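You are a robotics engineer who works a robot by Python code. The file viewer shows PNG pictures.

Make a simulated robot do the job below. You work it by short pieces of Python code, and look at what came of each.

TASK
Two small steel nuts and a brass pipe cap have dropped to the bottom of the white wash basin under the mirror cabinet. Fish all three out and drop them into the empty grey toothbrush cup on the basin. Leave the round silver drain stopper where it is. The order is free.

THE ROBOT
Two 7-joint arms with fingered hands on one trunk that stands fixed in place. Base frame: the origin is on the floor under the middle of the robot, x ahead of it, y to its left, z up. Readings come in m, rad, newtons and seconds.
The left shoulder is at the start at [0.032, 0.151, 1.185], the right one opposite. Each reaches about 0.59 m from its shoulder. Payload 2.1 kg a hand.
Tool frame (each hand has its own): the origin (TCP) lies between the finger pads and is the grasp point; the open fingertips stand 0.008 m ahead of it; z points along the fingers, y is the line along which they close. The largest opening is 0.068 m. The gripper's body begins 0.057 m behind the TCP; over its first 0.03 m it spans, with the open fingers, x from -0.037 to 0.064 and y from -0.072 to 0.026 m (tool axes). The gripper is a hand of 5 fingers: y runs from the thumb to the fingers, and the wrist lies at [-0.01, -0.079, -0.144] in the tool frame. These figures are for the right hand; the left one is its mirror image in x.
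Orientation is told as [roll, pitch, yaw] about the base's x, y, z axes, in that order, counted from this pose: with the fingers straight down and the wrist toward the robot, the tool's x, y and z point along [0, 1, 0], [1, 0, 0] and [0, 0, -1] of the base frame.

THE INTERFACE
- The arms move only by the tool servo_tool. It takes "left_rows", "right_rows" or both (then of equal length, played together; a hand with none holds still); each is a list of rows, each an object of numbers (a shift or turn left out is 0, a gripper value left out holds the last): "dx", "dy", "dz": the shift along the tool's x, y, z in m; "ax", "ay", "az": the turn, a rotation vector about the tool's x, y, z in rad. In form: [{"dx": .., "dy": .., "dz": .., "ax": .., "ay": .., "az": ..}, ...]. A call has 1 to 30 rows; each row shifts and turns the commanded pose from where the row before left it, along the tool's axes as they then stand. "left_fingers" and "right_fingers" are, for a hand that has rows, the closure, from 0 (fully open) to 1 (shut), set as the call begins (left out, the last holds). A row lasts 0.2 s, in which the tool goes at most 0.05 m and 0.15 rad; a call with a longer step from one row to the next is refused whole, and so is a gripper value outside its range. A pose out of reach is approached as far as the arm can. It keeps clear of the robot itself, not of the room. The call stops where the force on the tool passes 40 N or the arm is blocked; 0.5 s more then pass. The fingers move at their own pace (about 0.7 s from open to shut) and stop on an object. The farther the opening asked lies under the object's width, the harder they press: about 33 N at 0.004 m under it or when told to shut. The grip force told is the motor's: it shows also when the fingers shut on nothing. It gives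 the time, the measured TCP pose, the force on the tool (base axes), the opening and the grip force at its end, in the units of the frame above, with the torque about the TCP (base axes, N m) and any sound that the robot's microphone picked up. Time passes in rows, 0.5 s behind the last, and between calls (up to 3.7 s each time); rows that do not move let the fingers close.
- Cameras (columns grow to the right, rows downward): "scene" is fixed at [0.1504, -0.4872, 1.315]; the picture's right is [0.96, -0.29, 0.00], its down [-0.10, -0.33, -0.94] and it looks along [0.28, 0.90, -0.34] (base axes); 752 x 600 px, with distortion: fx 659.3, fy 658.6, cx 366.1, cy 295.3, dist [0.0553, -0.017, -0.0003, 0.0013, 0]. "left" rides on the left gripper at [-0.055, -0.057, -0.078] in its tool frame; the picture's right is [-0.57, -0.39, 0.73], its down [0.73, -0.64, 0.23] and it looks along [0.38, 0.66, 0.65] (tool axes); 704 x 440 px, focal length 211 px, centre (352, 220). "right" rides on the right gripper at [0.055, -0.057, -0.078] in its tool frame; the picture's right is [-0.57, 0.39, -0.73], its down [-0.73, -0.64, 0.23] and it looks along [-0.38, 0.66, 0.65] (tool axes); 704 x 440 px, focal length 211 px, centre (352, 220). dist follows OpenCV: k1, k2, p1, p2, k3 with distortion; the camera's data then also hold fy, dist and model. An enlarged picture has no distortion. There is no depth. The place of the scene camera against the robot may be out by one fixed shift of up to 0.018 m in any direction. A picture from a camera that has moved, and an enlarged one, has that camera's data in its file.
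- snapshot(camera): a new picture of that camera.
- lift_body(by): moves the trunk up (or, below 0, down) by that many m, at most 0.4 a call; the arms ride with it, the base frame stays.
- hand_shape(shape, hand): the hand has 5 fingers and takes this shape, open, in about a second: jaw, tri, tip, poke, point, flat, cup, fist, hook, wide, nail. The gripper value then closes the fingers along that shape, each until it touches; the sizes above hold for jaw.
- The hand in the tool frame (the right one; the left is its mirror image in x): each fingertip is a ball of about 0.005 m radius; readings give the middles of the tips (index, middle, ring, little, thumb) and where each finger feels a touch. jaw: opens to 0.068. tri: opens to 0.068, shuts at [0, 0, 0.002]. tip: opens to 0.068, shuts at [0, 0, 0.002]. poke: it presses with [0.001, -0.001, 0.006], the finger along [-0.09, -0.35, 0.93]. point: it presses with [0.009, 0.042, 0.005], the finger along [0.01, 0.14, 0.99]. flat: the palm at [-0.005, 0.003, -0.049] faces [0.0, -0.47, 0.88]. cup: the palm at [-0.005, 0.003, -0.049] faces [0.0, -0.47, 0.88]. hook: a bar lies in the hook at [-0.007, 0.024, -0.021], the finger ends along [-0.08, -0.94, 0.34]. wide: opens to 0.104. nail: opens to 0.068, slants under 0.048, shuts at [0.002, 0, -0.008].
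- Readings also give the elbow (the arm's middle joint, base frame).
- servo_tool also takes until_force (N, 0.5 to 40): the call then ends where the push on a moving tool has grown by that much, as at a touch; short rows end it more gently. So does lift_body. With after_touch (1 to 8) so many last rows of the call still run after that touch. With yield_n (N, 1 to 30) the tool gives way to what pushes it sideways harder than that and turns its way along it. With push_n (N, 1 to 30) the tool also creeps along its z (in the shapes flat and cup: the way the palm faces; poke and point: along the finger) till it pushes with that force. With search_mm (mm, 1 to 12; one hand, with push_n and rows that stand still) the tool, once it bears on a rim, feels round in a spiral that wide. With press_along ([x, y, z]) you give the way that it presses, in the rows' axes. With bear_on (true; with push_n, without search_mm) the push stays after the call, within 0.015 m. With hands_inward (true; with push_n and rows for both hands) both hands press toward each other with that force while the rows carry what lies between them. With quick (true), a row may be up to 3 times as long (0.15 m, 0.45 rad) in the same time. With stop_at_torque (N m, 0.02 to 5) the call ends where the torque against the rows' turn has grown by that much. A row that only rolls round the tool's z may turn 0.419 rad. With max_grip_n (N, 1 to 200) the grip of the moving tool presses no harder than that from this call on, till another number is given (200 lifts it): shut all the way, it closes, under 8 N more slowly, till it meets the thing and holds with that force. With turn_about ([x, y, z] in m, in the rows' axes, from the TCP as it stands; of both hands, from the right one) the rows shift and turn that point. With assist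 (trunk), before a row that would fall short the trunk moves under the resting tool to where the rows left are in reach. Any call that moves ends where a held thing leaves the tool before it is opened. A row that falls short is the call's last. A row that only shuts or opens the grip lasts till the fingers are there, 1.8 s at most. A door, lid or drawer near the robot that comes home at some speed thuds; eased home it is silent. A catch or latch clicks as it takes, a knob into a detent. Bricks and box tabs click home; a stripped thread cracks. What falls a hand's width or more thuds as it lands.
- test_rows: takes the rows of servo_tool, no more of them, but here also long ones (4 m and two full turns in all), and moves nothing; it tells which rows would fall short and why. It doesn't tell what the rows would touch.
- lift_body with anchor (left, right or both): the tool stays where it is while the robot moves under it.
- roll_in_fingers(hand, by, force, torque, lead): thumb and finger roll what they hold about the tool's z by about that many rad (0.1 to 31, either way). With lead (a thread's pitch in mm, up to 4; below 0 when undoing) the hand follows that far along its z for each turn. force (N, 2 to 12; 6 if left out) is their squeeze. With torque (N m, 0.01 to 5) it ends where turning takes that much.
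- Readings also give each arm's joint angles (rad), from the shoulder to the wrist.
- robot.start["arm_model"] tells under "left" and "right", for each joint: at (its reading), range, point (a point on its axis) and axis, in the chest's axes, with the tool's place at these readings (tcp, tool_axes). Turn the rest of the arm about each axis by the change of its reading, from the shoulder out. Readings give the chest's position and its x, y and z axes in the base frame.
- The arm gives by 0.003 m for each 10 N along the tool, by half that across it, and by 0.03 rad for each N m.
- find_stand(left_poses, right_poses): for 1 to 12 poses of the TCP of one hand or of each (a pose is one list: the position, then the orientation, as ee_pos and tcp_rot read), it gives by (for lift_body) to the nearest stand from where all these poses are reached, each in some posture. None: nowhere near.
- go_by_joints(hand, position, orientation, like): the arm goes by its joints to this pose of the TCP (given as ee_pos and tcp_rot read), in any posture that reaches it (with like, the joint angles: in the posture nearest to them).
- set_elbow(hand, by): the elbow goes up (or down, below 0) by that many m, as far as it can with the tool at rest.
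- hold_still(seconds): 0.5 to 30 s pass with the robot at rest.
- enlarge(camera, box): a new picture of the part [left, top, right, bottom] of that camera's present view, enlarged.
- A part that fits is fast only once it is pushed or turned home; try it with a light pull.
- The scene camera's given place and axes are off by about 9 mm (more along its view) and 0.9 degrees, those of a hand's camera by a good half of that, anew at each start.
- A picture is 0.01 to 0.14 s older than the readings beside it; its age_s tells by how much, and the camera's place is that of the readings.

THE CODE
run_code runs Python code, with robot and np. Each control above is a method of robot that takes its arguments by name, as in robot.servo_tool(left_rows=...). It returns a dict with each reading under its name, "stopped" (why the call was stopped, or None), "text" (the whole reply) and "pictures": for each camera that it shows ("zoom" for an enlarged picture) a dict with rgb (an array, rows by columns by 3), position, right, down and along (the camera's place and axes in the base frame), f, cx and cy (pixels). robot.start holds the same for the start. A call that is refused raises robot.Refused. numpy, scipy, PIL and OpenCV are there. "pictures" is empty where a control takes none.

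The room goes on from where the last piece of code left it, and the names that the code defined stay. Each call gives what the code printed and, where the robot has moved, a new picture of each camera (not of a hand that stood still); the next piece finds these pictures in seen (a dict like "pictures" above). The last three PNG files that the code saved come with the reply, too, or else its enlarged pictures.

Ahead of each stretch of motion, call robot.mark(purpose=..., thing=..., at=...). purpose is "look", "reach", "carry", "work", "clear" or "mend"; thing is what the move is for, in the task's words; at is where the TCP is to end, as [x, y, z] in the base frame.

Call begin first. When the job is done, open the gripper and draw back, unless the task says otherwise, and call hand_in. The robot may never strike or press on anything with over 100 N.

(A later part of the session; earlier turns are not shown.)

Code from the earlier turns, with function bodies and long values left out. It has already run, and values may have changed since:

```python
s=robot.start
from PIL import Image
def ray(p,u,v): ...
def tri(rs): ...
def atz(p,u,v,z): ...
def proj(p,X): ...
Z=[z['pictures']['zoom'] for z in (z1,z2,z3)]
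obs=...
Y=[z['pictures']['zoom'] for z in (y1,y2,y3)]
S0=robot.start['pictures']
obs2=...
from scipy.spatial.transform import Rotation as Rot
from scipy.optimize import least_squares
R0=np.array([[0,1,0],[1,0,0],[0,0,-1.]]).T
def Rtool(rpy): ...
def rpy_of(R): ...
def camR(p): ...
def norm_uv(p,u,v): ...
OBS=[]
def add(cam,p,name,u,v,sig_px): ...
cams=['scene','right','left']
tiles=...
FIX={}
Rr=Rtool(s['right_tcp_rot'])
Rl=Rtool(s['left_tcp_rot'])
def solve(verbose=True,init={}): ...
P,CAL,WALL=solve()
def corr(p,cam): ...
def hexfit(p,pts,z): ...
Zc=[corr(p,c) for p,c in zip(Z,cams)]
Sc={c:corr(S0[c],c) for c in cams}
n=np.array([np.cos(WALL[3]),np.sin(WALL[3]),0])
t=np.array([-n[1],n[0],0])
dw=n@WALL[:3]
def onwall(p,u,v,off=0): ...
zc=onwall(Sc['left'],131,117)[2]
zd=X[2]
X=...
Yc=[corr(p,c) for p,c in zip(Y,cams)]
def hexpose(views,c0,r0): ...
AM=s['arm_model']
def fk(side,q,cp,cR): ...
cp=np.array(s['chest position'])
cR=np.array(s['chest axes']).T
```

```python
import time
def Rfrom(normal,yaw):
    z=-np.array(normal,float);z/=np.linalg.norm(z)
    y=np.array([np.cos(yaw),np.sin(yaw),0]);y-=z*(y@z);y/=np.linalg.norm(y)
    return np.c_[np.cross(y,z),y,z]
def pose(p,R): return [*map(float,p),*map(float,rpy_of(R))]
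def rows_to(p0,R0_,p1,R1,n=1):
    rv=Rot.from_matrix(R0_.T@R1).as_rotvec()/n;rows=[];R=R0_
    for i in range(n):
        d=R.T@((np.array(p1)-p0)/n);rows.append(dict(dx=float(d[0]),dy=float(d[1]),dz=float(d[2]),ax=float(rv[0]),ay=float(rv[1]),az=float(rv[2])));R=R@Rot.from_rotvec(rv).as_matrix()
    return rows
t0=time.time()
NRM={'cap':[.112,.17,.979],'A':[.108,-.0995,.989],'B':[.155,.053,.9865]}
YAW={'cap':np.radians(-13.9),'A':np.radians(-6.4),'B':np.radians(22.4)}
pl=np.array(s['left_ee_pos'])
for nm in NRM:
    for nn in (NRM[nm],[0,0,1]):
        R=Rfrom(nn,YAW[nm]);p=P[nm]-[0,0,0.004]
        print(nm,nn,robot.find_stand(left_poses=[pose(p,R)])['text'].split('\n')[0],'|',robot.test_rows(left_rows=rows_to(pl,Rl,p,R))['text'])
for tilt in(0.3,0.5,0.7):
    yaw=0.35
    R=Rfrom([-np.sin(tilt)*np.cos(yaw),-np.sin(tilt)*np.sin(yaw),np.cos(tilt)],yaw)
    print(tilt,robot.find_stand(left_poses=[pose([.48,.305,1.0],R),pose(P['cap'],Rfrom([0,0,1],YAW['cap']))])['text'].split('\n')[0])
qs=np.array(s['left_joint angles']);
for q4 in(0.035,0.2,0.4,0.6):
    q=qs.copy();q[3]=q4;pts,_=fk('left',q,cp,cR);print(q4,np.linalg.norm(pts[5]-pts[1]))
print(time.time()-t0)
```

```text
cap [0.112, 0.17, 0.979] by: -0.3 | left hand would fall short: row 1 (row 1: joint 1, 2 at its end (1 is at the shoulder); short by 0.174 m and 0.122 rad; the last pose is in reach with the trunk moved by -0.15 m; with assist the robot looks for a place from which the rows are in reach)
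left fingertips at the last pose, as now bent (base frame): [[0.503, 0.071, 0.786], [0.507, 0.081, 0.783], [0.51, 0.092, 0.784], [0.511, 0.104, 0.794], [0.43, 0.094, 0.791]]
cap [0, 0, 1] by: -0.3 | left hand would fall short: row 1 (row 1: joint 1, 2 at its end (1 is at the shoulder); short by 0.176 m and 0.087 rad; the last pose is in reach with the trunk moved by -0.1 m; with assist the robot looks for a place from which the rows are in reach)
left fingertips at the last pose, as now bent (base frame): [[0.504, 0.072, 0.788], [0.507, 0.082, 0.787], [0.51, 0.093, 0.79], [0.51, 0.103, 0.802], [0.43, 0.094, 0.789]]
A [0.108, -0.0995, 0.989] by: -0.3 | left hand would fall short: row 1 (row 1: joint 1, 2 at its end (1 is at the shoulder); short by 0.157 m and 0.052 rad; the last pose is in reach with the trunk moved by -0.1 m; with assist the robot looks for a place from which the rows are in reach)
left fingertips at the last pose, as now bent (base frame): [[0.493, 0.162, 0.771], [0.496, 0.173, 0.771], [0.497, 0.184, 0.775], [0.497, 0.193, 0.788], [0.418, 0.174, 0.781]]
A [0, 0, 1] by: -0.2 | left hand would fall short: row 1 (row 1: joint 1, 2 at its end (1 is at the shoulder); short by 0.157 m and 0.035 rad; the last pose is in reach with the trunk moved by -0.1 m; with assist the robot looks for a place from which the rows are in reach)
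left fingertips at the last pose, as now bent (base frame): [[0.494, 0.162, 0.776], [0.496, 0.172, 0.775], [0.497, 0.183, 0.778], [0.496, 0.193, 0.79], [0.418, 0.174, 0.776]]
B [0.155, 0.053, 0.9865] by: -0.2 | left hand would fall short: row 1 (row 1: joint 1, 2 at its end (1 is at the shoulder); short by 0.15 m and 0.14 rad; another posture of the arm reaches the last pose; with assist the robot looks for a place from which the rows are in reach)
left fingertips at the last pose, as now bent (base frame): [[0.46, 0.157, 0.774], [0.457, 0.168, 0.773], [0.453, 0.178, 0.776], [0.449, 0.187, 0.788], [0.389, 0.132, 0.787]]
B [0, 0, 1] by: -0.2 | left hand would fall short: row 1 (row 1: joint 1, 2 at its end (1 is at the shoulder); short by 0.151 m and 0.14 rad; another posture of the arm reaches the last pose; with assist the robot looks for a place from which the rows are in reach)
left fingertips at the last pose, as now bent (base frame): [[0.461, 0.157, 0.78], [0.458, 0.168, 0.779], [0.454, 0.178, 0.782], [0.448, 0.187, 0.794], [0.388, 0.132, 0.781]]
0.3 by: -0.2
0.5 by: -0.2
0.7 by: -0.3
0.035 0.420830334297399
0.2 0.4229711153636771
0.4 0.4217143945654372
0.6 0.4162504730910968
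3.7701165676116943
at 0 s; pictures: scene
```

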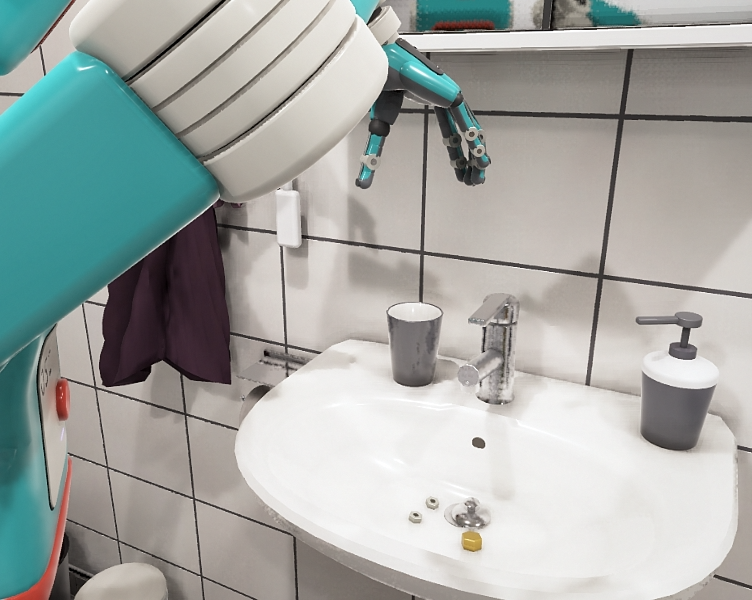

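```python
Rv=Rfrom([0,0,1],0)
for zw in(1.385,1.185,1.085,0.985,0.885,0.785):
    out=[]
    for xw in(0.36,0.38,0.40,0.42,0.44,0.46,0.48):
        r=robot.find_stand(left_poses=[pose([xw+.079,.142,zw-.144],Rv)])
        out.append(r.get('by'))
    print(zw,out)
```

```text
1.385 [0.2, 0.2, 0.2, 0.2, None, None, None]
1.185 [0.0, 0.0, 0.0, 0.0, None, None, None]
1.085 [-0.1, -0.1, -0.1, -0.1, -0.1, None, None]
0.985 [-0.1, -0.2, -0.2, -0.2, -0.2, None, None]
0.885 [-0.2, -0.2, -0.3, -0.3, -0.4, -0.4, None]
0.785 [-0.3, -0.3, -0.4, -0.4, -0.4, -0.4, -0.4]
at 0 s; pictures: scene
```

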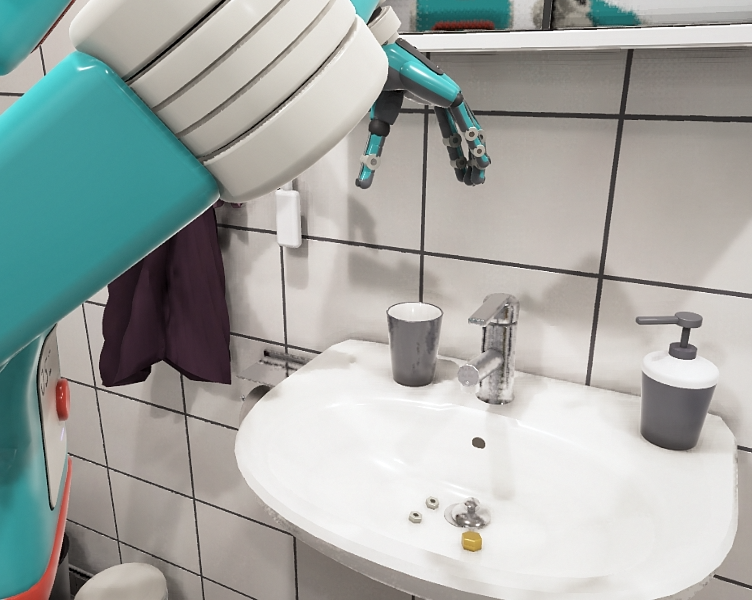

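```python
robot.mark(purpose='reach',thing='brass pipe cap',at=[0.287,0.31,1.008])
r=robot.lift_body(by=-0.18);print(r['text'])
r=robot.hand_shape(shape='nail',hand='left');print(r['text'])
```

```text
time_s: 2.8
left_ee_pos: [0.2881, 0.3079, 1.0088]
left_tcp_rot: [-0.001, 0.003, 0.0]
left_ft_force: [-0.7, 0.4, -0.7]
left_ft_torque: [0.0, -0.02, 0.0]
left_opening: 0.0678
left_finger_force: 0.1
left_shape: jaw
left_fingertips: [[-0.0041, 0.037, 0.0023], [0.0067, 0.0395, 0.003], [0.0182, 0.039, 0.0002], [0.0282, 0.0368, -0.0131], [-0.0002, -0.0397, 0.0012]]
left_joint angles: [0.579, 1.464, 0.393, 1.99, 1.552, -1.782, 0.386]
left_elbow: [0.0782, 0.3693, 1.0017]
right_ee_pos: [0.3404, -0.0342, 1.0522]
right_tcp_rot: [0.0, 0.001, 0.0]
right_ft_force: [0.8, 0.4, 0.7]
right_ft_torque: [0.02, 0.0, -0.01]
right_opening: 0.0675
right_finger_force: 0.0
right_shape: jaw
right_fingertips: [[0.0039, 0.0375, 0.0019], [-0.0067, 0.0383, 0.0028], [-0.0184, 0.039, -0.0001], [-0.0277, 0.0374, -0.0124], [0.0001, -0.0391, 0.0011]]
right_joint angles: [2.204, 0.463, -1.265, 1.796, -1.653, 1.831, -1.84]
right_elbow: [0.229, -0.2256, 1.1087]
trunk travel left (down, up): [-0.245, 0.659]
chest position: [0.0323, 0.0008, 1.0092]
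chest axes: [[0.9902, -0.0001, -0.14], [0.0, 1.0, -0.0007], [0.14, 0.0007, 0.9901]]
time_s: 3.7
left_ee_pos: [0.2882, 0.3078, 1.0084]
left_tcp_rot: [-0.001, 0.003, 0.0]
left_ft_force: [-0.4, 0.4, 0.2]
left_ft_torque: [0.0, 0.0, 0.02]
left_opening: 0.0675
left_finger_force: 0.1
left_shape: nail
left_fingertips: [[-0.0004, 0.0382, -0.0001], [0.0062, -0.002, -0.0287], [0.017, -0.0042, -0.0338], [0.0242, -0.0066, -0.0365], [0.0, -0.0378, -0.0004]]
left_joint angles: [0.578, 1.464, 0.393, 1.99, 1.55, -1.782, 0.386]
left_elbow: [0.0782, 0.3693, 1.0017]
right_ee_pos: [0.3406, -0.0342, 1.0517]
right_tcp_rot: [0.0, 0.001, 0.0]
right_ft_force: [-0.3, -0.3, 0.4]
right_ft_torque: [0.02, 0.01, 0.02]
right_opening: 0.0675
right_finger_force: 0.1
right_shape: jaw
right_fingertips: [[0.0039, 0.0375, 0.0019], [-0.0067, 0.0383, 0.0028], [-0.0184, 0.039, -0.0001], [-0.0277, 0.0374, -0.0124], [0.0001, -0.0391, 0.0011]]
right_joint angles: [2.204, 0.464, -1.265, 1.796, -1.653, 1.831, -1.84]
right_elbow: [0.229, -0.2256, 1.1087]
trunk travel left (down, up): [-0.245, 0.659]
chest position: [0.0323, 0.0008, 1.0091]
chest axes: [[0.9901, -0.0001, -0.14], [0.0, 1.0, -0.0007], [0.14, 0.0007, 0.9901]]
at 4 s; pictures: scene, right, left
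```

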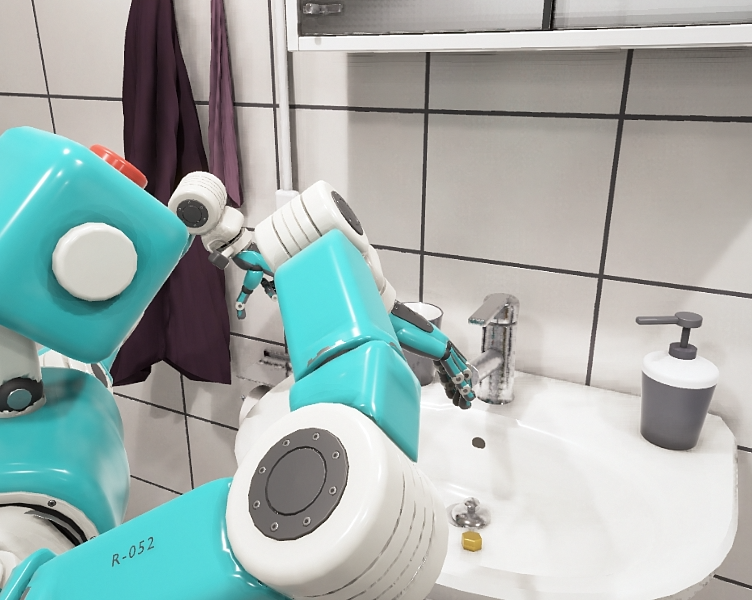

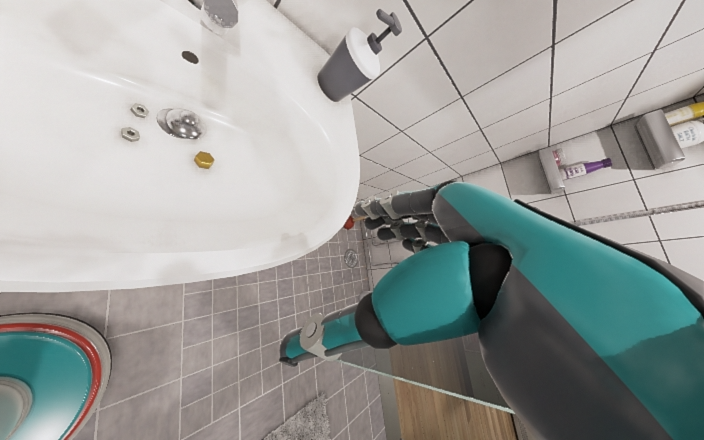

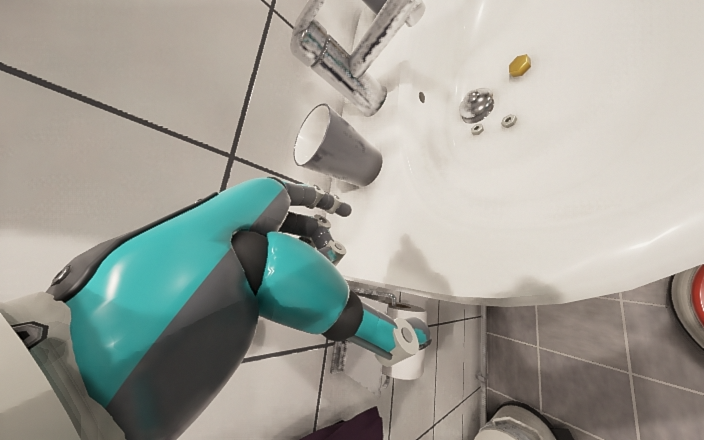

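```python
S1=dict(seen);r1=r
a1=robot.enlarge(camera='right',box=[105,90,233,170])['pictures']['zoom']
a2=robot.enlarge(camera='left',box=[410,45,570,145])['pictures']['zoom']
a3=robot.enlarge(camera='left',box=[250,90,442,210])['pictures']['zoom']
for k in('A','B','cap','knob','ovf','cup'):
    print(k,proj(corr(a1,'right'),P[k]),proj(corr(a2,'left'),P[k]),proj(corr(a3,'left'),P[k]))
```

```text
A [194.8294 112.9388] [288.2722 369.8267] [826.874  143.2366]
B [143.3523 242.0748] [425.9585 331.9318] [941.6076 111.6589]
cap [549.5377 375.3968] [468.0572  85.3876] [976.6884 -93.7858]
knob [466.3026 155.5993] [264.7755 226.7123] [807.2942  23.9798]
ovf [ 467.3444 -174.9812] [ 48.467  234.3432] [627.0449  30.3386]
cup [ -742.6562 -2577.6098] [-440.4547  396.8589] [219.6277 165.7625]
at 4 s; pictures: 116_zoom.png, 117_zoom.png, 118_zoom.png
```

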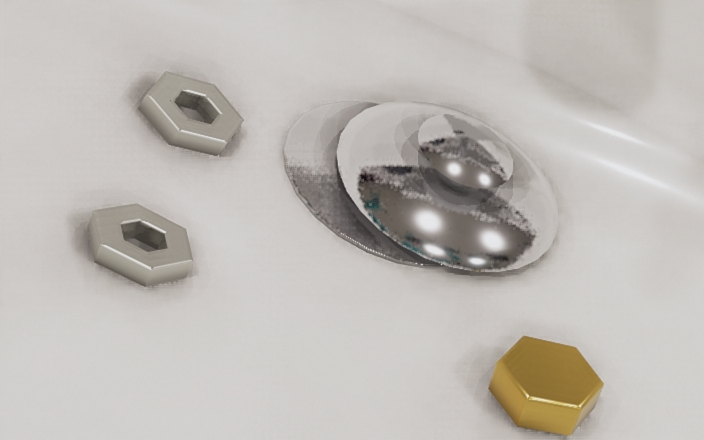

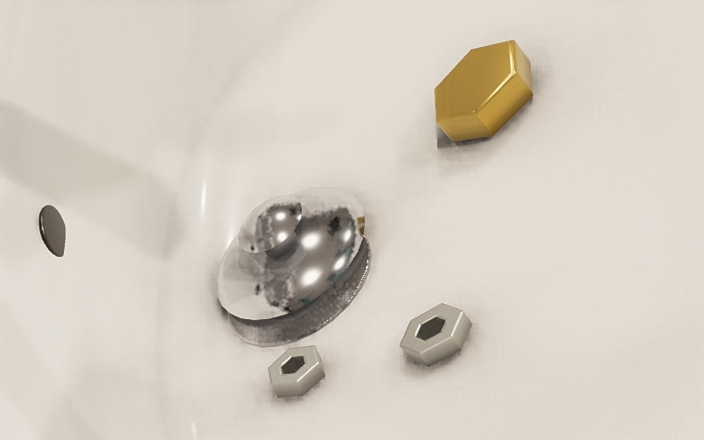

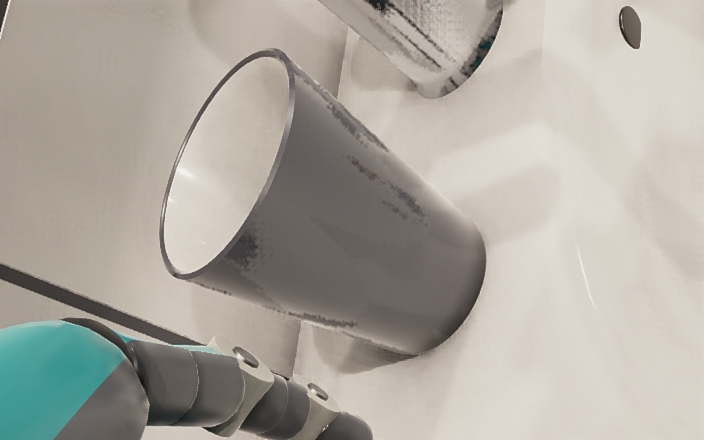

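```python
for k,uv in dict(A=(196,106),B=(144,235),cap=(548,369)).items(): add('right',a1,k,*uv,2)
for k,uv in dict(A=(293,364),B=(431,328),cap=(474,80),ovf=(52,231)).items(): add('left',a2,k,*uv,2)
add('left',S1['left'],('T',1,0),232,156,1.0); add('left',S1['left'],('T',0,0),272,9,1.0)
add('right',S1['right'],('T',-1,0),427,37,1.0)
P,CAL,WALL=solve()
def circfit(views,c0,r0):
    def res(x):
        return np.concatenate([[np.linalg.norm(atz(p,u,v,x[2])[:2]-x[:2])-x[3] for u,v in pts] for p,pts in views])
    so=least_squares(res,np.r_[c0,r0]);return so.x,np.abs(so.fun).max()
print('cup rim',circfit([(corr(a3,'left'),[(272,48),(296,90),(180,278),(160,235),(200,108),(263,200)]),(corr(Y[2],'left'),[(184,320),(244,256),(276,300),(218,361)]),(corr(Y[0],'scene'),[(102,157),(316,160),(210,120),(210,196)])],P['cup'],.038))
def state(r):
    return np.array(r['left_ee_pos']),Rtool(r['left_tcp_rot'])
def path_rows(p0,R0_,wps,step=0.03,rstep=0.11):
    rows=[];p=np.array(p0,float);R=R0_
    for p1,R1,*st in wps:
        p1=np.array(p1,float);sp=st[0] if st else step
        n_=max(1,int(np.ceil(max(np.linalg.norm(p1-p)/sp,np.linalg.norm(Rot.from_matrix(R.T@R1).as_rotvec())/rstep)-1e-6)))
        rows+=rows_to(p,R,p1,R1,n_);p=p1;R=R1
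    return rows
p0,Rc0=state(r)
Rcap=Rfrom([.08,.10,1],YAW['cap'])
hov=P['cap']-Rcap[:,2]*0.05
rows=path_rows(p0,Rc0,[([0.40,0.17,0.93],Rfrom([0,0.03,1],-0.1)),(hov,Rcap),(P['cap']+Rcap[:,2]*.01,Rcap)])
print(len(rows),robot.test_rows(left_rows=rows)['text'])
cp=np.array(r['chest position']);cR=np.array(r['chest axes']).T
LIM=np.array(AM['left']['range'])
def ik(p,R,q0,w=0.003):
    q0=np.array(q0)
    def res(q):
        pts,Rq=fk('left',q,cp,cR);return np.r_[pts[-1]-p,0.2*Rot.from_matrix(Rq.T@R).as_rotvec(),w*(q-q0)]
    so=least_squares(res,np.clip(q0,LIM[:,0]+1e-3,LIM[:,1]-1e-3),bounds=(LIM[:,0],LIM[:,1]));return so.x,np.linalg.norm(so.fun[:6])
def simulate(p,R,q,rows):
    for w in rows:
        p=p+R@np.array([w['dx'],w['dy'],w['dz']]);R=R@Rot.from_rotvec([w['ax'],w['ay'],w['az']]).as_matrix()
        q,e=ik(p,R,q);pts,_=fk('left',q,cp,cR);print(p,'q',np.round(q,2),'el',pts[3],'wr',pts[5],round(e,4))
    return q
simulate(p0,Rc0,r['left_joint angles'],rows)
```

```text
scene [ 0.0096 -0.0052  0.0225  0.0044  0.0091  0.0061] [0.0028 0.0023 0.0036 0.0035 0.0051 0.0026]
right [ 0.0021  0.0031  0.0089  0.0028 -0.0003  0.0024] [0.0019 0.0025 0.002  0.0036 0.0018 0.0033]
left [-0.0057  0.0004  0.0012 -0.0006  0.0044 -0.0067] [0.0022 0.0021 0.0024 0.0039 0.0024 0.0034]
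wall [0.6989 0.2133 1.044  0.7855 0.2479 0.1987]
A [0.4556 0.1703 0.7857] [0.0019 0.0026 0.0021]
B [0.4238 0.1474 0.7895] [0.0018 0.0025 0.0021]
cap [0.4665 0.0859 0.7976] [0.0019 0.0025 0.0021]
cup [0.4801 0.3053 0.9869] [0.0028 0.0035 0.0024]
knob [0.4927 0.1386 0.7987] [0.0023 0.0029 0.0028]
leverL [0.4883 0.1634 1.0304] [0.0021 0.0027 0.0019]
leverR [0.5044 0.1501 1.0304] [0.0021 0.0027 0.0019]
ovf [0.5213 0.1822 0.8496] [0.0021 0.0026 0.0021]
spout [0.4816 0.1422 0.9694] [0.0021 0.0027 0.002 ]
big: [] rms 0.590434613012688
cup rim (array([0.4809, 0.3063, 0.9867, 0.0385]), np.float64(0.001399429123250015))
14 every row is in reach
left fingertips at the last pose, as now bent (base frame): [[0.501, 0.076, 0.785], [0.466, 0.095, 0.814], [0.467, 0.106, 0.818], [0.467, 0.114, 0.821], [0.428, 0.095, 0.789]]
[0.3042 0.2881 0.9972] q [ 0.42  1.64  0.34  2.02  1.63 -1.51  0.46] el [0.0669 0.3682 1.0338] wr [0.2254 0.2999 1.1412] 0.0001
[0.3201 0.2684 0.986 ] q [ 0.24  1.77  0.36  2.04  1.66 -1.31  0.53] el [0.0685 0.3629 1.0604] wr [0.2415 0.2819 1.1299] 0.0
[0.3361 0.2487 0.9748] q [ 0.07  1.9   0.4   2.05  1.67 -1.14  0.6 ] el [0.0791 0.3545 1.0831] wr [0.2576 0.2639 1.1186] 0.0
[0.3521 0.2291 0.9636] q [-0.09  2.01  0.45  2.04  1.67 -1.    0.68] el [0.0956 0.3436 1.1009] wr [0.2737 0.246  1.1073] 0.0
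[0.3681 0.2094 0.9524] q [-0.23  2.12  0.5   2.01  1.66 -0.89  0.75] el [0.1153 0.3306 1.114 ] wr [0.2898 0.228  1.096 ] 0.0
[0.384  0.1897 0.9412] q [-0.35  2.23  0.54  1.97  1.64 -0.8   0.82] el [0.1366 0.3158 1.1223] wr [0.306  0.21   1.0846] 0.0
[0.4  0.17 0.93] q [-0.46  2.33  0.58  1.92  1.62 -0.73  0.89] el [0.158  0.2995 1.1263] wr [0.3222 0.192  1.0733] 0.0
[0.4141 0.1542 0.9134] q [-0.57  2.4   0.62  1.84  1.63 -0.66  0.89] el [0.178  0.2867 1.1218] wr [0.339  0.1806 1.0574] 0.0
[0.4282 0.1383 0.8969] q [-0.69  2.48  0.66  1.75  1.65 -0.61  0.87] el [0.1971 0.2733 1.1138] wr [0.3559 0.1691 1.0415] 0.0
[0.4423 0.1225 0.8803] q [-0.8   2.55  0.7   1.64  1.69 -0.58  0.82] el [0.2149 0.2596 1.1021] wr [0.373  0.1575 1.0254] 0.0
[0.4564 0.1067 0.8638] q [-0.98  2.57  0.86  1.52  1.66 -0.63  0.76] el [0.2313 0.2536 1.0759] wr [0.3902 0.1459 1.0093] 0.0001
[0.4704 0.0908 0.8472] q [-1.15  2.57  1.06  1.42  1.58 -0.69  0.7 ] el [0.2411 0.2513 1.0474] wr [0.4013 0.1385 0.9932] 0.0064
[0.4681 0.0878 0.8175] q [-1.15  2.57  0.94  1.49  1.49 -0.56  0.83] el [0.241  0.2526 1.0448] wr [0.3916 0.1414 0.9658] 0.0149
[0.4657 0.0849 0.7877] q [-1.15  2.57  0.83  1.55  1.34 -0.45  1.  ] el [0.2406 0.2541 1.0425] wr [0.3803 0.1461 0.9418] 0.0268
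at 4 s; pictures: scene
```

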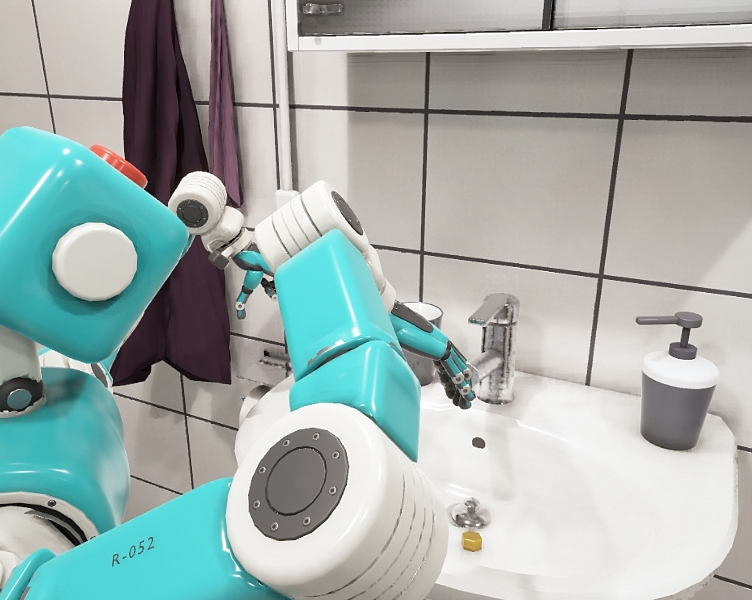

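```python
n=np.array([1,1,0])/2**.5;t=np.array([-1,1,0])/2**.5;ez=np.array([0,0,1.])
def W(a,b,z): return a*n+b*t+z*ez
def segd(X,a,b):
    u=np.clip(((X-a)@(b-a))/((b-a)@(b-a)),0,1);return np.linalg.norm(X-a-np.outer(u,b-a),axis=1)
T0=-0.2395
def basin_z(X):
    a=X@n;b=X@t-T0
    ra=np.where(a<.445,(.445-a)/.195,(a-.445)/.075);rr=np.hypot(ra,b/.235)
    z=.774+.114*np.clip(.33*rr+.67*np.clip(rr,0,1)**3.5,0,1)
    out=(np.hypot(np.clip(.47-a,0,None)/.255,b/.285)>1)
    return np.where(out,0,z)
OBST={'spout':lambda X:segd(X,W(.452,T0,.968),W(.55,T0,.955))-.02,'aer':lambda X:segd(X,W(.457,T0,.968),W(.457,T0,.952))-.013,
'lever':lambda X:segd(X,W(.465,T0,1.028),W(.57,T0,1.015))-.014,'tap':lambda X:segd(X,W(.565,T0,.89),W(.565,T0,1.01))-.028,
'cup':lambda X:np.maximum(np.linalg.norm(X[:,:2]-[.481,.306],axis=1)-.039,X[:,2]-.987),'basin':lambda X:X[:,2]-basin_z(X),'wall':lambda X:.645-X@n}
HS=[((x,y,z),.009) for x in(-.006,.012,.03) for y,z in((.03,-.04),(.026,-.06),(.012,-.08),(-.005,-.095),(.01,-.035))]+[((0,.028,-.02),.008),((0,-.03,-.02),.008),((0,-.036,-.045),.012),((-.055,-.057,-.078),.024),((0,-.04,-.075),.025),((.01,-.045,-.105),.032),((.01,-.079,-.144),.048)]
HP=np.array([h[0] for h in HS]);HR=np.array([h[1] for h in HS])
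def clear(p,R,pts=None):
    X=p+HP@R.T;rad=HR
    if pts is not None:
        ex=[pts[3],pts[4],(pts[4]+pts[5])/2,(pts[2]+pts[3])/2];X=np.vstack([X,ex]);rad=np.r_[HR,.06,.05,.045,.055]
    return {k:round(float((f(X)-rad).min()),3) for k,f in OBST.items()}
def ik_el(p,R,q0,zel):
    def res(q):
        pts,Rq=fk('left',q,cp,cR);return np.r_[pts[-1]-p,0.2*Rot.from_matrix(Rq.T@R).as_rotvec(),0.1*(pts[3][2]-zel)]
    so=least_squares(res,q0,bounds=(LIM[:,0],LIM[:,1]));return so.x,np.linalg.norm(so.fun)
q0=np.array(r['left_joint angles'])
ph=np.array([0.445,0.082,0.85]);Rh=Rfrom([.04,.05,1],YAW['cap'])
for zel in(1.02,1.06):
    q1,e=ik_el(ph,Rh,np.array([1.7,.6,1.5,1.3,1.5,-.8,1.0]),zel);print(zel,q1,e)
    for a in np.linspace(0,1,11):
        pts,Rq=fk('left',q0+(q1-q0)*a,cp,cR);print(pts[-1],'el',pts[3],clear(pts[-1],Rq,pts))
```

```text
1.02 [ 2.2211 -0.4014  2.5656  1.3797  1.5576  0.8131  1.9323] 0.03474443338251094
[0.2847 0.3083 1.0084] el [0.0771 0.3689 1.0031] {'spout': 0.216, 'aer': 0.223, 'lever': 0.21, 'tap': 0.23, 'cup': 0.118, 'basin': 0.132, 'wall': 0.174}
[0.3024 0.2979 1.1084] el [0.0952 0.364  0.9768] {'spout': 0.263, 'aer': 0.27, 'lever': 0.239, 'tap': 0.259, 'cup': 0.141, 'basin': 0.211, 'wall': 0.174}
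[0.2583 0.3246 1.208 ] el [0.121  0.3531 0.9568] {'spout': 0.339, 'aer': 0.348, 'lever': 0.332, 'tap': 0.359, 'cup': 0.205, 'basin': 0.897, 'wall': 0.185}
[0.1716 0.3902 1.2561] el [0.1523 0.3359 0.9456] {'spout': 0.305, 'aer': 0.313, 'lever': 0.323, 'tap': 0.342, 'cup': 0.231, 'basin': 0.886, 'wall': 0.194}
[0.0884 0.4769 1.2234] el [0.1858 0.3125 0.9445] {'spout': 0.265, 'aer': 0.272, 'lever': 0.284, 'tap': 0.304, 'cup': 0.196, 'basin': 0.885, 'wall': 0.183}
[0.0579 0.5525 1.1183] el [0.2179 0.2831 0.9542] {'spout': 0.222, 'aer': 0.231, 'lever': 0.241, 'tap': 0.267, 'cup': 0.165, 'basin': 0.894, 'wall': 0.15}
[0.1047 0.5825 0.9819] el [0.2445 0.2481 0.9738] {'spout': 0.183, 'aer': 0.192, 'lever': 0.2, 'tap': 0.237, 'cup': 0.144, 'basin': 0.026, 'wall': 0.104}
[0.215  0.5434 0.8658] el [0.262  0.2087 1.001 ] {'spout': 0.157, 'aer': 0.166, 'lever': 0.169, 'tap': 0.216, 'cup': 0.116, 'basin': 0.042, 'wall': 0.061}
[0.3438 0.4337 0.806 ] el [0.2677 0.166  1.0322] {'spout': 0.13, 'aer': 0.139, 'lever': 0.14, 'tap': 0.183, 'cup': 0.066, 'basin': -0.082, 'wall': 0.05}
[0.4383 0.2742 0.8078] el [0.2602 0.1218 1.0628] {'spout': 0.077, 'aer': 0.084, 'lever': 0.098, 'tap': 0.066, 'cup': -0.035, 'basin': -0.073, 'wall': 0.092}
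[0.4633 0.101  0.8491] el [0.2403 0.0781 1.0881] {'spout': 0.003, 'aer': 0.001, 'lever': 0.036, 'tap': 0.084, 'cup': 0.086, 'basin': 0.076, 'wall': 0.189}
1.06 [ 2.2223 -0.4014  2.5656  1.3814  1.5584  0.8137  1.9309] 0.03418538603776364
[0.2847 0.3083 1.0084] el [0.0771 0.3689 1.0031] {'spout': 0.216, 'aer': 0.223, 'lever': 0.21, 'tap': 0.23, 'cup': 0.118, 'basin': 0.132, 'wall': 0.174}
[0.3024 0.2979 1.1085] el [0.0952 0.364  0.9768] {'spout': 0.263, 'aer': 0.27, 'lever': 0.239, 'tap': 0.259, 'cup': 0.141, 'basin': 0.211, 'wall': 0.174}
[0.2582 0.3246 1.2081] el [0.121  0.3531 0.9568] {'spout': 0.339, 'aer': 0.348, 'lever': 0.332, 'tap': 0.359, 'cup': 0.205, 'basin': 0.897, 'wall': 0.185}
[0.1714 0.39   1.2562] el [0.1523 0.3359 0.9456] {'spout': 0.305, 'aer': 0.313, 'lever': 0.323, 'tap': 0.342, 'cup': 0.231, 'basin': 0.886, 'wall': 0.194}
[0.0882 0.4767 1.2235] el [0.1859 0.3125 0.9446] {'spout': 0.265, 'aer': 0.272, 'lever': 0.284, 'tap': 0.304, 'cup': 0.196, 'basin': 0.885, 'wall': 0.184}
[0.0576 0.5524 1.1184] el [0.2179 0.2831 0.9543] {'spout': 0.222, 'aer': 0.23, 'lever': 0.241, 'tap': 0.267, 'cup': 0.165, 'basin': 0.894, 'wall': 0.151}
[0.1044 0.5823 0.9819] el [0.2446 0.2481 0.974 ] {'spout': 0.183, 'aer': 0.192, 'lever': 0.2, 'tap': 0.237, 'cup': 0.144, 'basin': 0.026, 'wall': 0.105}
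[0.2147 0.5433 0.8659] el [0.262  0.2087 1.0012] {'spout': 0.157, 'aer': 0.166, 'lever': 0.169, 'tap': 0.216, 'cup': 0.116, 'basin': 0.042, 'wall': 0.061}
[0.3436 0.4337 0.8061] el [0.2677 0.166  1.0324] {'spout': 0.13, 'aer': 0.139, 'lever': 0.14, 'tap': 0.183, 'cup': 0.066, 'basin': -0.082, 'wall': 0.05}
[0.4381 0.2743 0.808 ] el [0.2602 0.1218 1.063 ] {'spout': 0.077, 'aer': 0.084, 'lever': 0.099, 'tap': 0.066, 'cup': -0.035, 'basin': -0.073, 'wall': 0.092}
[0.4631 0.1011 0.8493] el [0.2402 0.0781 1.0883] {'spout': 0.003, 'aer': 0.001, 'lever': 0.036, 'tap': 0.084, 'cup': 0.086, 'basin': 0.076, 'wall': 0.189}
at 4 s; pictures: none, as the robot has not moved
```

```python
for zel in(1.02,1.06):
    q1,e=ik_el(ph,Rh,np.array([1.8,.6,-1.2,1.3,1.5,-.8,0.8]),zel);print(zel,q1,e)
    for a in np.linspace(0,1,11):
        pts,Rq=fk('left',q0+(q1-q0)*a,cp,cR);print(pts[-1],'el',pts[3],clear(pts[-1],Rq,pts))
```

```text
1.02 [ 1.8121  0.6568 -1.7644  1.6083  1.2231 -0.9526  0.8772] 1.084239672007281e-10
[0.2847 0.3083 1.0084] el [0.0771 0.3689 1.0031] {'spout': 0.216, 'aer': 0.223, 'lever': 0.21, 'tap': 0.23, 'cup': 0.118, 'basin': 0.132, 'wall': 0.174}
[0.309  0.2958 0.9858] el [0.0906 0.3662 0.9881] {'spout': 0.187, 'aer': 0.194, 'lever': 0.186, 'tap': 0.202, 'cup': 0.094, 'basin': 0.11, 'wall': 0.162}
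[0.3335 0.2763 0.9647] el [0.107  0.3611 0.9761] {'spout': 0.154, 'aer': 0.161, 'lever': 0.158, 'tap': 0.173, 'cup': 0.069, 'basin': 0.1, 'wall': 0.156}
[0.3568 0.2506 0.9456] el [0.1254 0.3538 0.9677] {'spout': 0.117, 'aer': 0.124, 'lever': 0.129, 'tap': 0.145, 'cup': 0.046, 'basin': 0.114, 'wall': 0.154}
[0.3777 0.2202 0.9285] el [0.145  0.3445 0.9633] {'spout': 0.08, 'aer': 0.088, 'lever': 0.101, 'tap': 0.122, 'cup': 0.034, 'basin': 0.121, 'wall': 0.158}
[0.3951 0.1874 0.9132] el [0.1648 0.3335 0.9633] {'spout': 0.047, 'aer': 0.053, 'lever': 0.078, 'tap': 0.102, 'cup': 0.042, 'basin': 0.086, 'wall': 0.168}
[0.4088 0.1548 0.899 ] el [0.1838 0.321  0.9674] {'spout': 0.023, 'aer': 0.031, 'lever': 0.065, 'tap': 0.092, 'cup': 0.062, 'basin': 0.094, 'wall': 0.181}
[0.4192 0.1254 0.8854] el [0.2013 0.3075 0.9756] {'spout': 0.018, 'aer': 0.02, 'lever': 0.067, 'tap': 0.093, 'cup': 0.081, 'basin': 0.051, 'wall': 0.196}
[0.4275 0.102  0.8721] el [0.2164 0.2933 0.9875] {'spout': 0.016, 'aer': 0.019, 'lever': 0.069, 'tap': 0.101, 'cup': 0.098, 'basin': 0.056, 'wall': 0.209}
[0.4355 0.0869 0.8598] el [0.2287 0.2788 1.0024] {'spout': 0.023, 'aer': 0.025, 'lever': 0.068, 'tap': 0.11, 'cup': 0.106, 'basin': 0.077, 'wall': 0.218}
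[0.445 0.082 0.85 ] el [0.2377 0.2644 1.02  ] {'spout': 0.027, 'aer': 0.032, 'lever': 0.071, 'tap': 0.114, 'cup': 0.112, 'basin': 0.068, 'wall': 0.22}
1.06 [ 2.0616  0.5749 -2.1377  1.6082  1.3785 -0.7256  0.9612] 8.896009748908395e-10
[0.2847 0.3083 1.0084] el [0.0771 0.3689 1.0031] {'spout': 0.216, 'aer': 0.223, 'lever': 0.21, 'tap': 0.23, 'cup': 0.118, 'basin': 0.132, 'wall': 0.174}
[0.3122 0.2893 0.9842] el [0.0926 0.3657 0.987 ] {'spout': 0.18, 'aer': 0.188, 'lever': 0.179, 'tap': 0.197, 'cup': 0.09, 'basin': 0.108, 'wall': 0.164}
[0.3391 0.2613 0.9628] el [0.1118 0.3596 0.975 ] {'spout': 0.14, 'aer': 0.147, 'lever': 0.145, 'tap': 0.165, 'cup': 0.062, 'basin': 0.111, 'wall': 0.161}
[0.3633 0.2262 0.9446] el [0.1333 0.3508 0.968 ] {'spout': 0.096, 'aer': 0.104, 'lever': 0.111, 'tap': 0.137, 'cup': 0.045, 'basin': 0.126, 'wall': 0.164}
[0.3831 0.1869 0.9289] el [0.1556 0.3396 0.9666] {'spout': 0.056, 'aer': 0.064, 'lever': 0.081, 'tap': 0.113, 'cup': 0.048, 'basin': 0.095, 'wall': 0.175}
[0.3975 0.1471 0.9144] el [0.1774 0.3266 0.9709] {'spout': 0.031, 'aer': 0.039, 'lever': 0.067, 'tap': 0.102, 'cup': 0.069, 'basin': 0.089, 'wall': 0.192}
[0.4072 0.1112 0.8998] el [0.1972 0.3122 0.9806] {'spout': 0.022, 'aer': 0.026, 'lever': 0.067, 'tap': 0.106, 'cup': 0.084, 'basin': 0.058, 'wall': 0.21}
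[0.4141 0.0835 0.8844] el [0.2138 0.297  0.9952] {'spout': 0.023, 'aer': 0.03, 'lever': 0.073, 'tap': 0.118, 'cup': 0.101, 'basin': 0.064, 'wall': 0.214}
[0.4209 0.0679 0.869 ] el [0.2265 0.2816 1.0138] {'spout': 0.033, 'aer': 0.038, 'lever': 0.072, 'tap': 0.128, 'cup': 0.109, 'basin': 0.077, 'wall': 0.22}
[0.4306 0.067  0.8561] el [0.2346 0.2663 1.0357] {'spout': 0.035, 'aer': 0.042, 'lever': 0.073, 'tap': 0.128, 'cup': 0.115, 'basin': 0.067, 'wall': 0.226}
[0.445 0.082 0.85 ] el [0.2376 0.2516 1.06  ] {'spout': 0.027, 'aer': 0.032, 'lever': 0.071, 'tap': 0.114, 'cup': 0.116, 'basin': 0.068, 'wall': 0.22}
at 4 s; pictures: none, as the robot has not moved
```

```python
ph=np.array([0.428,0.075,0.862]);Rh=Rfrom([.03,.04,1],YAW['cap'])
q1,e=ik_el(ph,Rh,np.array([1.8,.6,-1.2,1.3,1.5,-.8,0.8]),1.05);print(q1,e)
cl=[]
for a in np.linspace(0,1,21):
    pts,Rq=fk('left',q0+(q1-q0)*a,cp,cR);cl.append(clear(pts[-1],Rq,pts))
mn={k:min(c[k] for c in cl) for k in cl[0]};print(mn)
if min(mn.values())>0.02:
    robot.mark(purpose='reach',thing='brass pipe cap',at=ph.tolist())
    r=robot.go_by_joints(hand='left',position=ph.tolist(),orientation=rpy_of(Rh).tolist(),like=q1.tolist());print(r['text'])
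```

```text
[ 1.9985  0.6485 -1.9596  1.7347  1.255  -0.8956  1.0263] 4.536655234123751e-10
{'spout': 0.022, 'aer': 0.028, 'lever': 0.066, 'tap': 0.106, 'cup': 0.045, 'basin': 0.064, 'wall': 0.162}
time_s: 7.6
left_ee_pos: [0.4276, 0.0746, 0.8617]
left_tcp_rot: [-0.049, 0.02, -0.244]
left_ft_force: [-0.2, 0.1, 0.2]
left_ft_torque: [0.01, -0.01, -0.01]
left_opening: 0.0674
left_finger_force: 0.1
left_shape: nail
left_fingertips: [[-0.0004, 0.0382, -0.0001], [0.006, -0.0023, -0.0315], [0.017, -0.004, -0.0363], [0.0237, -0.005, -0.0415], [-0.0001, -0.0383, -0.0007]]
left_joint angles: [1.922, 0.677, -1.862, 1.758, 1.203, -0.956, 1.021]
left_elbow: [0.2353, 0.2706, 1.0421]
right_ee_pos: [0.3409, -0.0347, 1.0506]
right_tcp_rot: [0.0, 0.001, 0.0]
right_ft_force: [-0.7, -0.4, 0.3]
right_ft_torque: [0.0, 0.0, 0.02]
right_opening: 0.0675
right_finger_force: 0.0
right_shape: jaw
right_fingertips: [[0.0039, 0.0375, 0.0019], [-0.0067, 0.0383, 0.0028], [-0.0184, 0.039, -0.0001], [-0.0277, 0.0374, -0.0124], [0.0001, -0.0391, 0.0011]]
right_joint angles: [2.194, 0.468, -1.267, 1.81, -1.658, 1.827, -1.831]
right_elbow: [0.2273, -0.2279, 1.111]
trunk travel left (down, up): [-0.245, 0.659]
chest position: [0.0329, 0.0003, 1.0117]
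chest axes: [[0.9903, 0.0, -0.1387], [0.0, 1.0, -0.0002], [0.1387, 0.0002, 0.9903]]
at 8 s; pictures: scene, left
```

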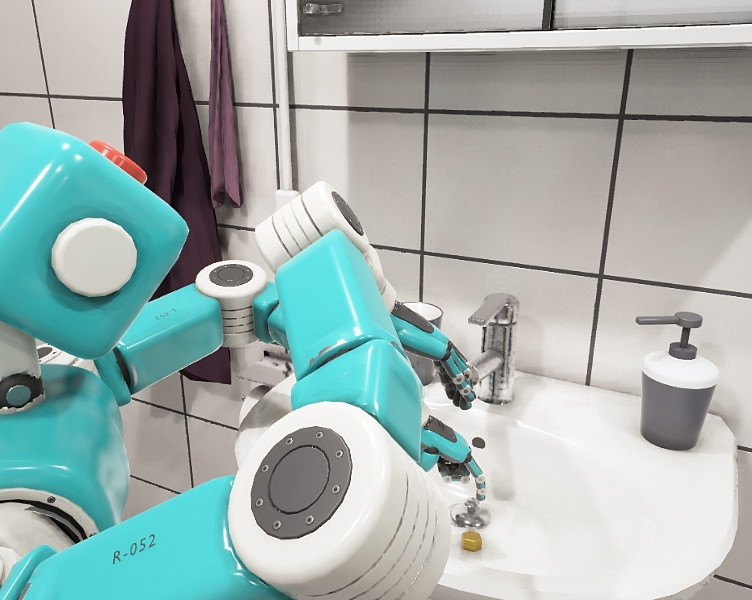

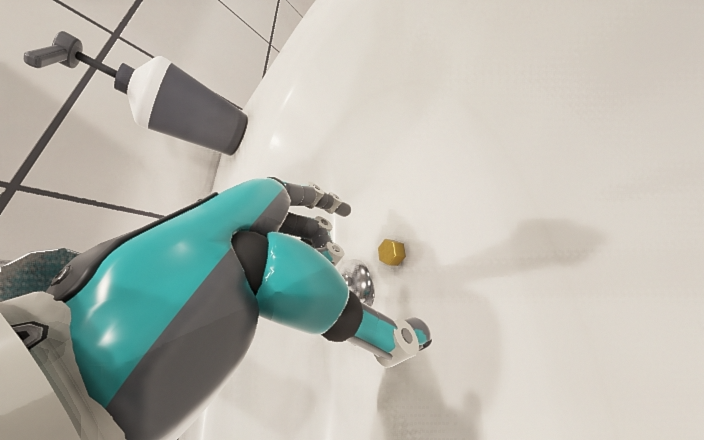

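```python
S2=dict(seen);r2=r
b1=robot.enlarge(camera='left',box=[310,180,470,280])['pictures']['zoom']
b2=robot.enlarge(camera='scene',box=[420,460,545,560])['pictures']['zoom']
rr=robot.snapshot(camera='right')['pictures']['right']
Image.fromarray(rr['rgb']).resize((1408,880),Image.LANCZOS).save('c.png')
Image.fromarray(b1['rgb']).save('a.png');Image.fromarray(b2['rgb']).save('b.png')
p,R=state(r)
tips=[p+R@np.array(x) for x in r['left_fingertips']]
for nm,pic,c in(('L',b1,'left'),('S',b2,'scene'),('R',rr,'right')):
    q=corr(pic,c);print(nm,'cap',proj(q,P['cap']),'index',proj(q,tips[0]),'thumb',proj(q,tips[4]), 'raw index',proj(pic,tips[0]))
```

```text
L cap [320.0567 324.7502] index [144.4519 147.3409] thumb [442.9439 684.2602] raw index [109.5461 151.1288]
S cap [307.7866 449.0831] index [367.7815 237.7207] thumb [-55.2783 244.8327] raw index [426.7023 159.6539]
R cap [204.7244 156.5581] index [230.9472 149.7095] thumb [159.5949 163.7427] raw index [236.4383 153.3963]
at 8 s; pictures: c.png, a.png, b.png
```

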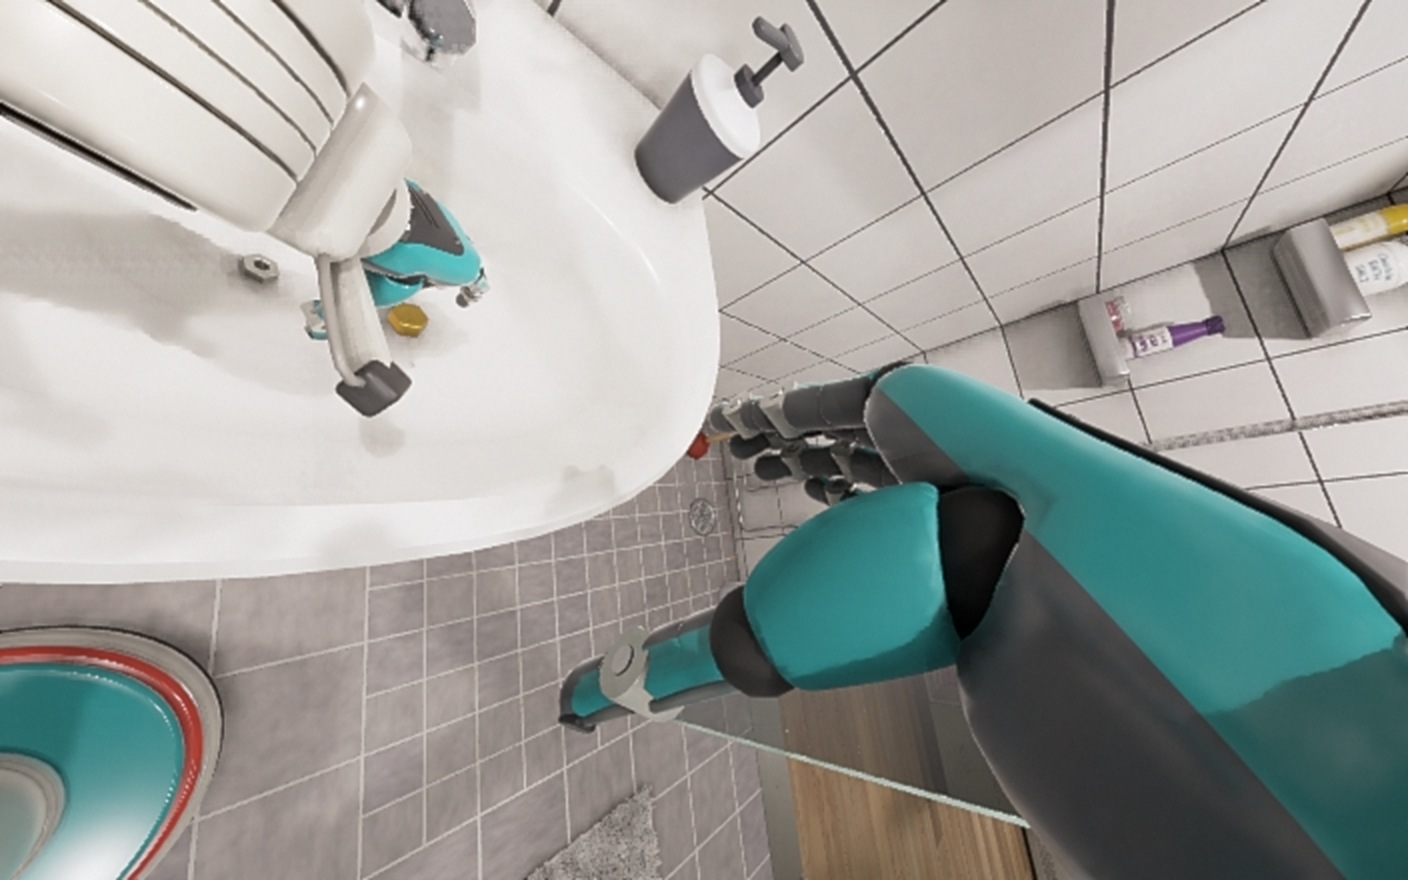

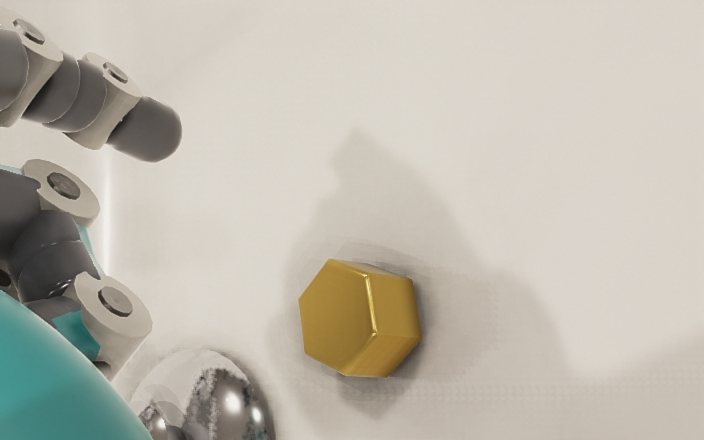

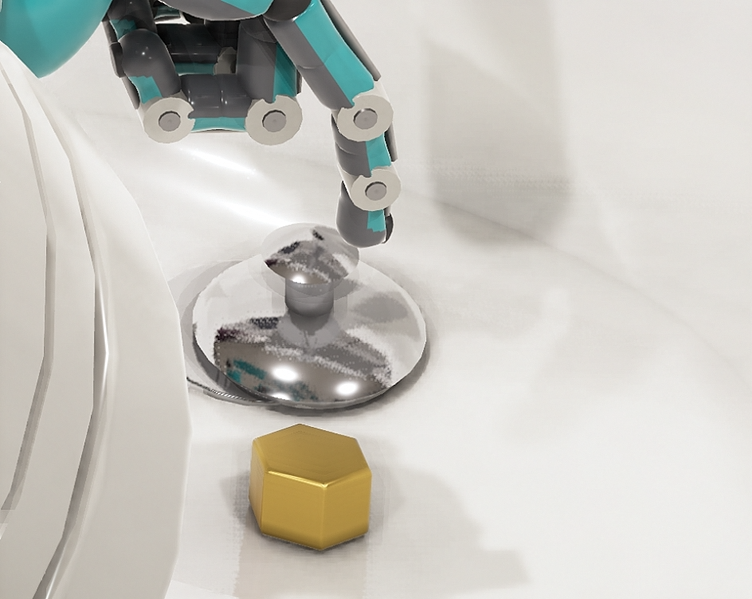

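```python
FIX['li2']=tips[0]
add('left',b1,'li2',151,129,4);add('scene',b2,'li2',365,221,4);add('right',rr,'li2',231,150,1.0)
capv=[(330,260),(367,275),(375,332),(346,375),(306,352),(299,299)]
add('left',b1,'cap',*np.mean(capv,0),2)
P,CAL,WALL=solve()
Zc=[corr(p_,c) for p_,c in zip(Z,cams)]
hc=hexpose([(Zc[0],[(480,364),(536,379),(551,413),(505,425),(447,412),(431,378)]),(Zc[2],[(426,86),(463,86),(467,117),(431,147),(394,148),(391,117)]),(corr(b1,'left'),capv),(corr(a1,'right'),[(524,336),(576,347),(603,383),(580,406),(527,398),(497,363)])],P['cap'],.012);print(hc)
hA=hexpose([(Zc[0],[(246,159),(286,172),(297,201),(268,213),(228,202),(218,172)]),(Zc[1],[(199,123),(234,126),(255,149),(241,171),(203,168),(180,145)]),(corr(a1,'right'),[(167,71),(210,81),(242,117),(226,141),(181,130),(150,94)])],P['A'],.009);print(hA)
hB=hexpose([(Zc[0],[(127,248),(169,249),(195,270),(185,291),(142,289),(115,268)]),(Zc[1],[(174,230),(208,243),(213,266),(181,279),(145,265),(141,241)]),(corr(a1,'right'),[(134,203),(183,227),(192,260),(152,268),(102,243),(94,210)])],P['B'],.008);print(hB)
# heights from side edges
def height(pic,top_uv,bot_uv,c,nrm):
    o,d=ray(pic,*top_uv);T=o+d*((c-o)@nrm)/(d@nrm)
    hs=np.linspace(0,.03,301);e=[np.linalg.norm(proj(pic,T-nrm*h)-bot_uv) for h in hs];return hs[np.argmin(e)],min(e)
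print(height(corr(b2,'scene'),(326,486),(322,548),P['cap'],hc['normal']),height(corr(b1,'left'),(375,332),(420,337),P['cap'],hc['normal']))
print(height(Zc[0],(268,213),(265,239),P['A'],hA['normal']),height(Zc[0],(142,289),(143,321),P['B'],hB['normal']))
```

```text
scene [ 0.0099 -0.0031  0.018   0.0057  0.0082  0.0061] [0.0027 0.0021 0.0021 0.0027 0.0043 0.0024]
right [0.0016 0.0045 0.0084 0.0032 0.0002 0.0042] [0.0012 0.0013 0.0014 0.0033 0.0017 0.003 ]
left [-0.007   0.0036  0.0024  0.005   0.0061 -0.0032] [0.0006 0.0007 0.0015 0.0032 0.0019 0.0019]
wall [0.7003 0.2135 1.0431 0.7855 0.2496 0.1997]
A [0.4562 0.1712 0.7824] [0.0012 0.0009 0.0014]
B [0.4242 0.1482 0.7861] [0.0011 0.0008 0.0013]
cap [0.4669 0.0859 0.7943] [0.0011 0.0008 0.0013]
cup [0.4807 0.3071 0.9852] [0.0022 0.0025 0.002 ]
knob [0.4933 0.1392 0.7955] [0.0017 0.0016 0.0023]
leverL [0.4891 0.1641 1.0285] [0.0015 0.0012 0.0015]
leverR [0.5053 0.1507 1.0285] [0.0016 0.0013 0.0015]
ovf [0.5222 0.1829 0.8472] [0.0014 0.001  0.0014]
spout [0.4822 0.1427 0.9672] [0.0015 0.0013 0.0016]
big: [] rms 0.6422107695189019
{'normal': array([0.1119, 0.1752, 0.9781]), 'flat': np.float64(-14.0), 'AF': np.float64(0.0199), 'rms': np.float64(1.22)}
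{'normal': array([ 0.1266, -0.1436,  0.9815]), 'flat': np.float64(-3.7), 'AF': np.float64(0.0143), 'rms': np.float64(1.73)}
{'normal': array([0.1747, 0.033 , 0.9841]), 'flat': np.float64(24.7), 'AF': np.float64(0.0143), 'rms': np.float64(1.45)}
(np.float64(0.012499999999999999), np.float64(0.9163657156434337)) (np.float64(0.012499999999999999), np.float64(1.1123733607233421))
(np.float64(0.006899999999999999), np.float64(3.911944011472717)) (np.float64(0.0070999999999999995), np.float64(7.182307515519522))
at 8 s; pictures: none, as the robot has not moved
```

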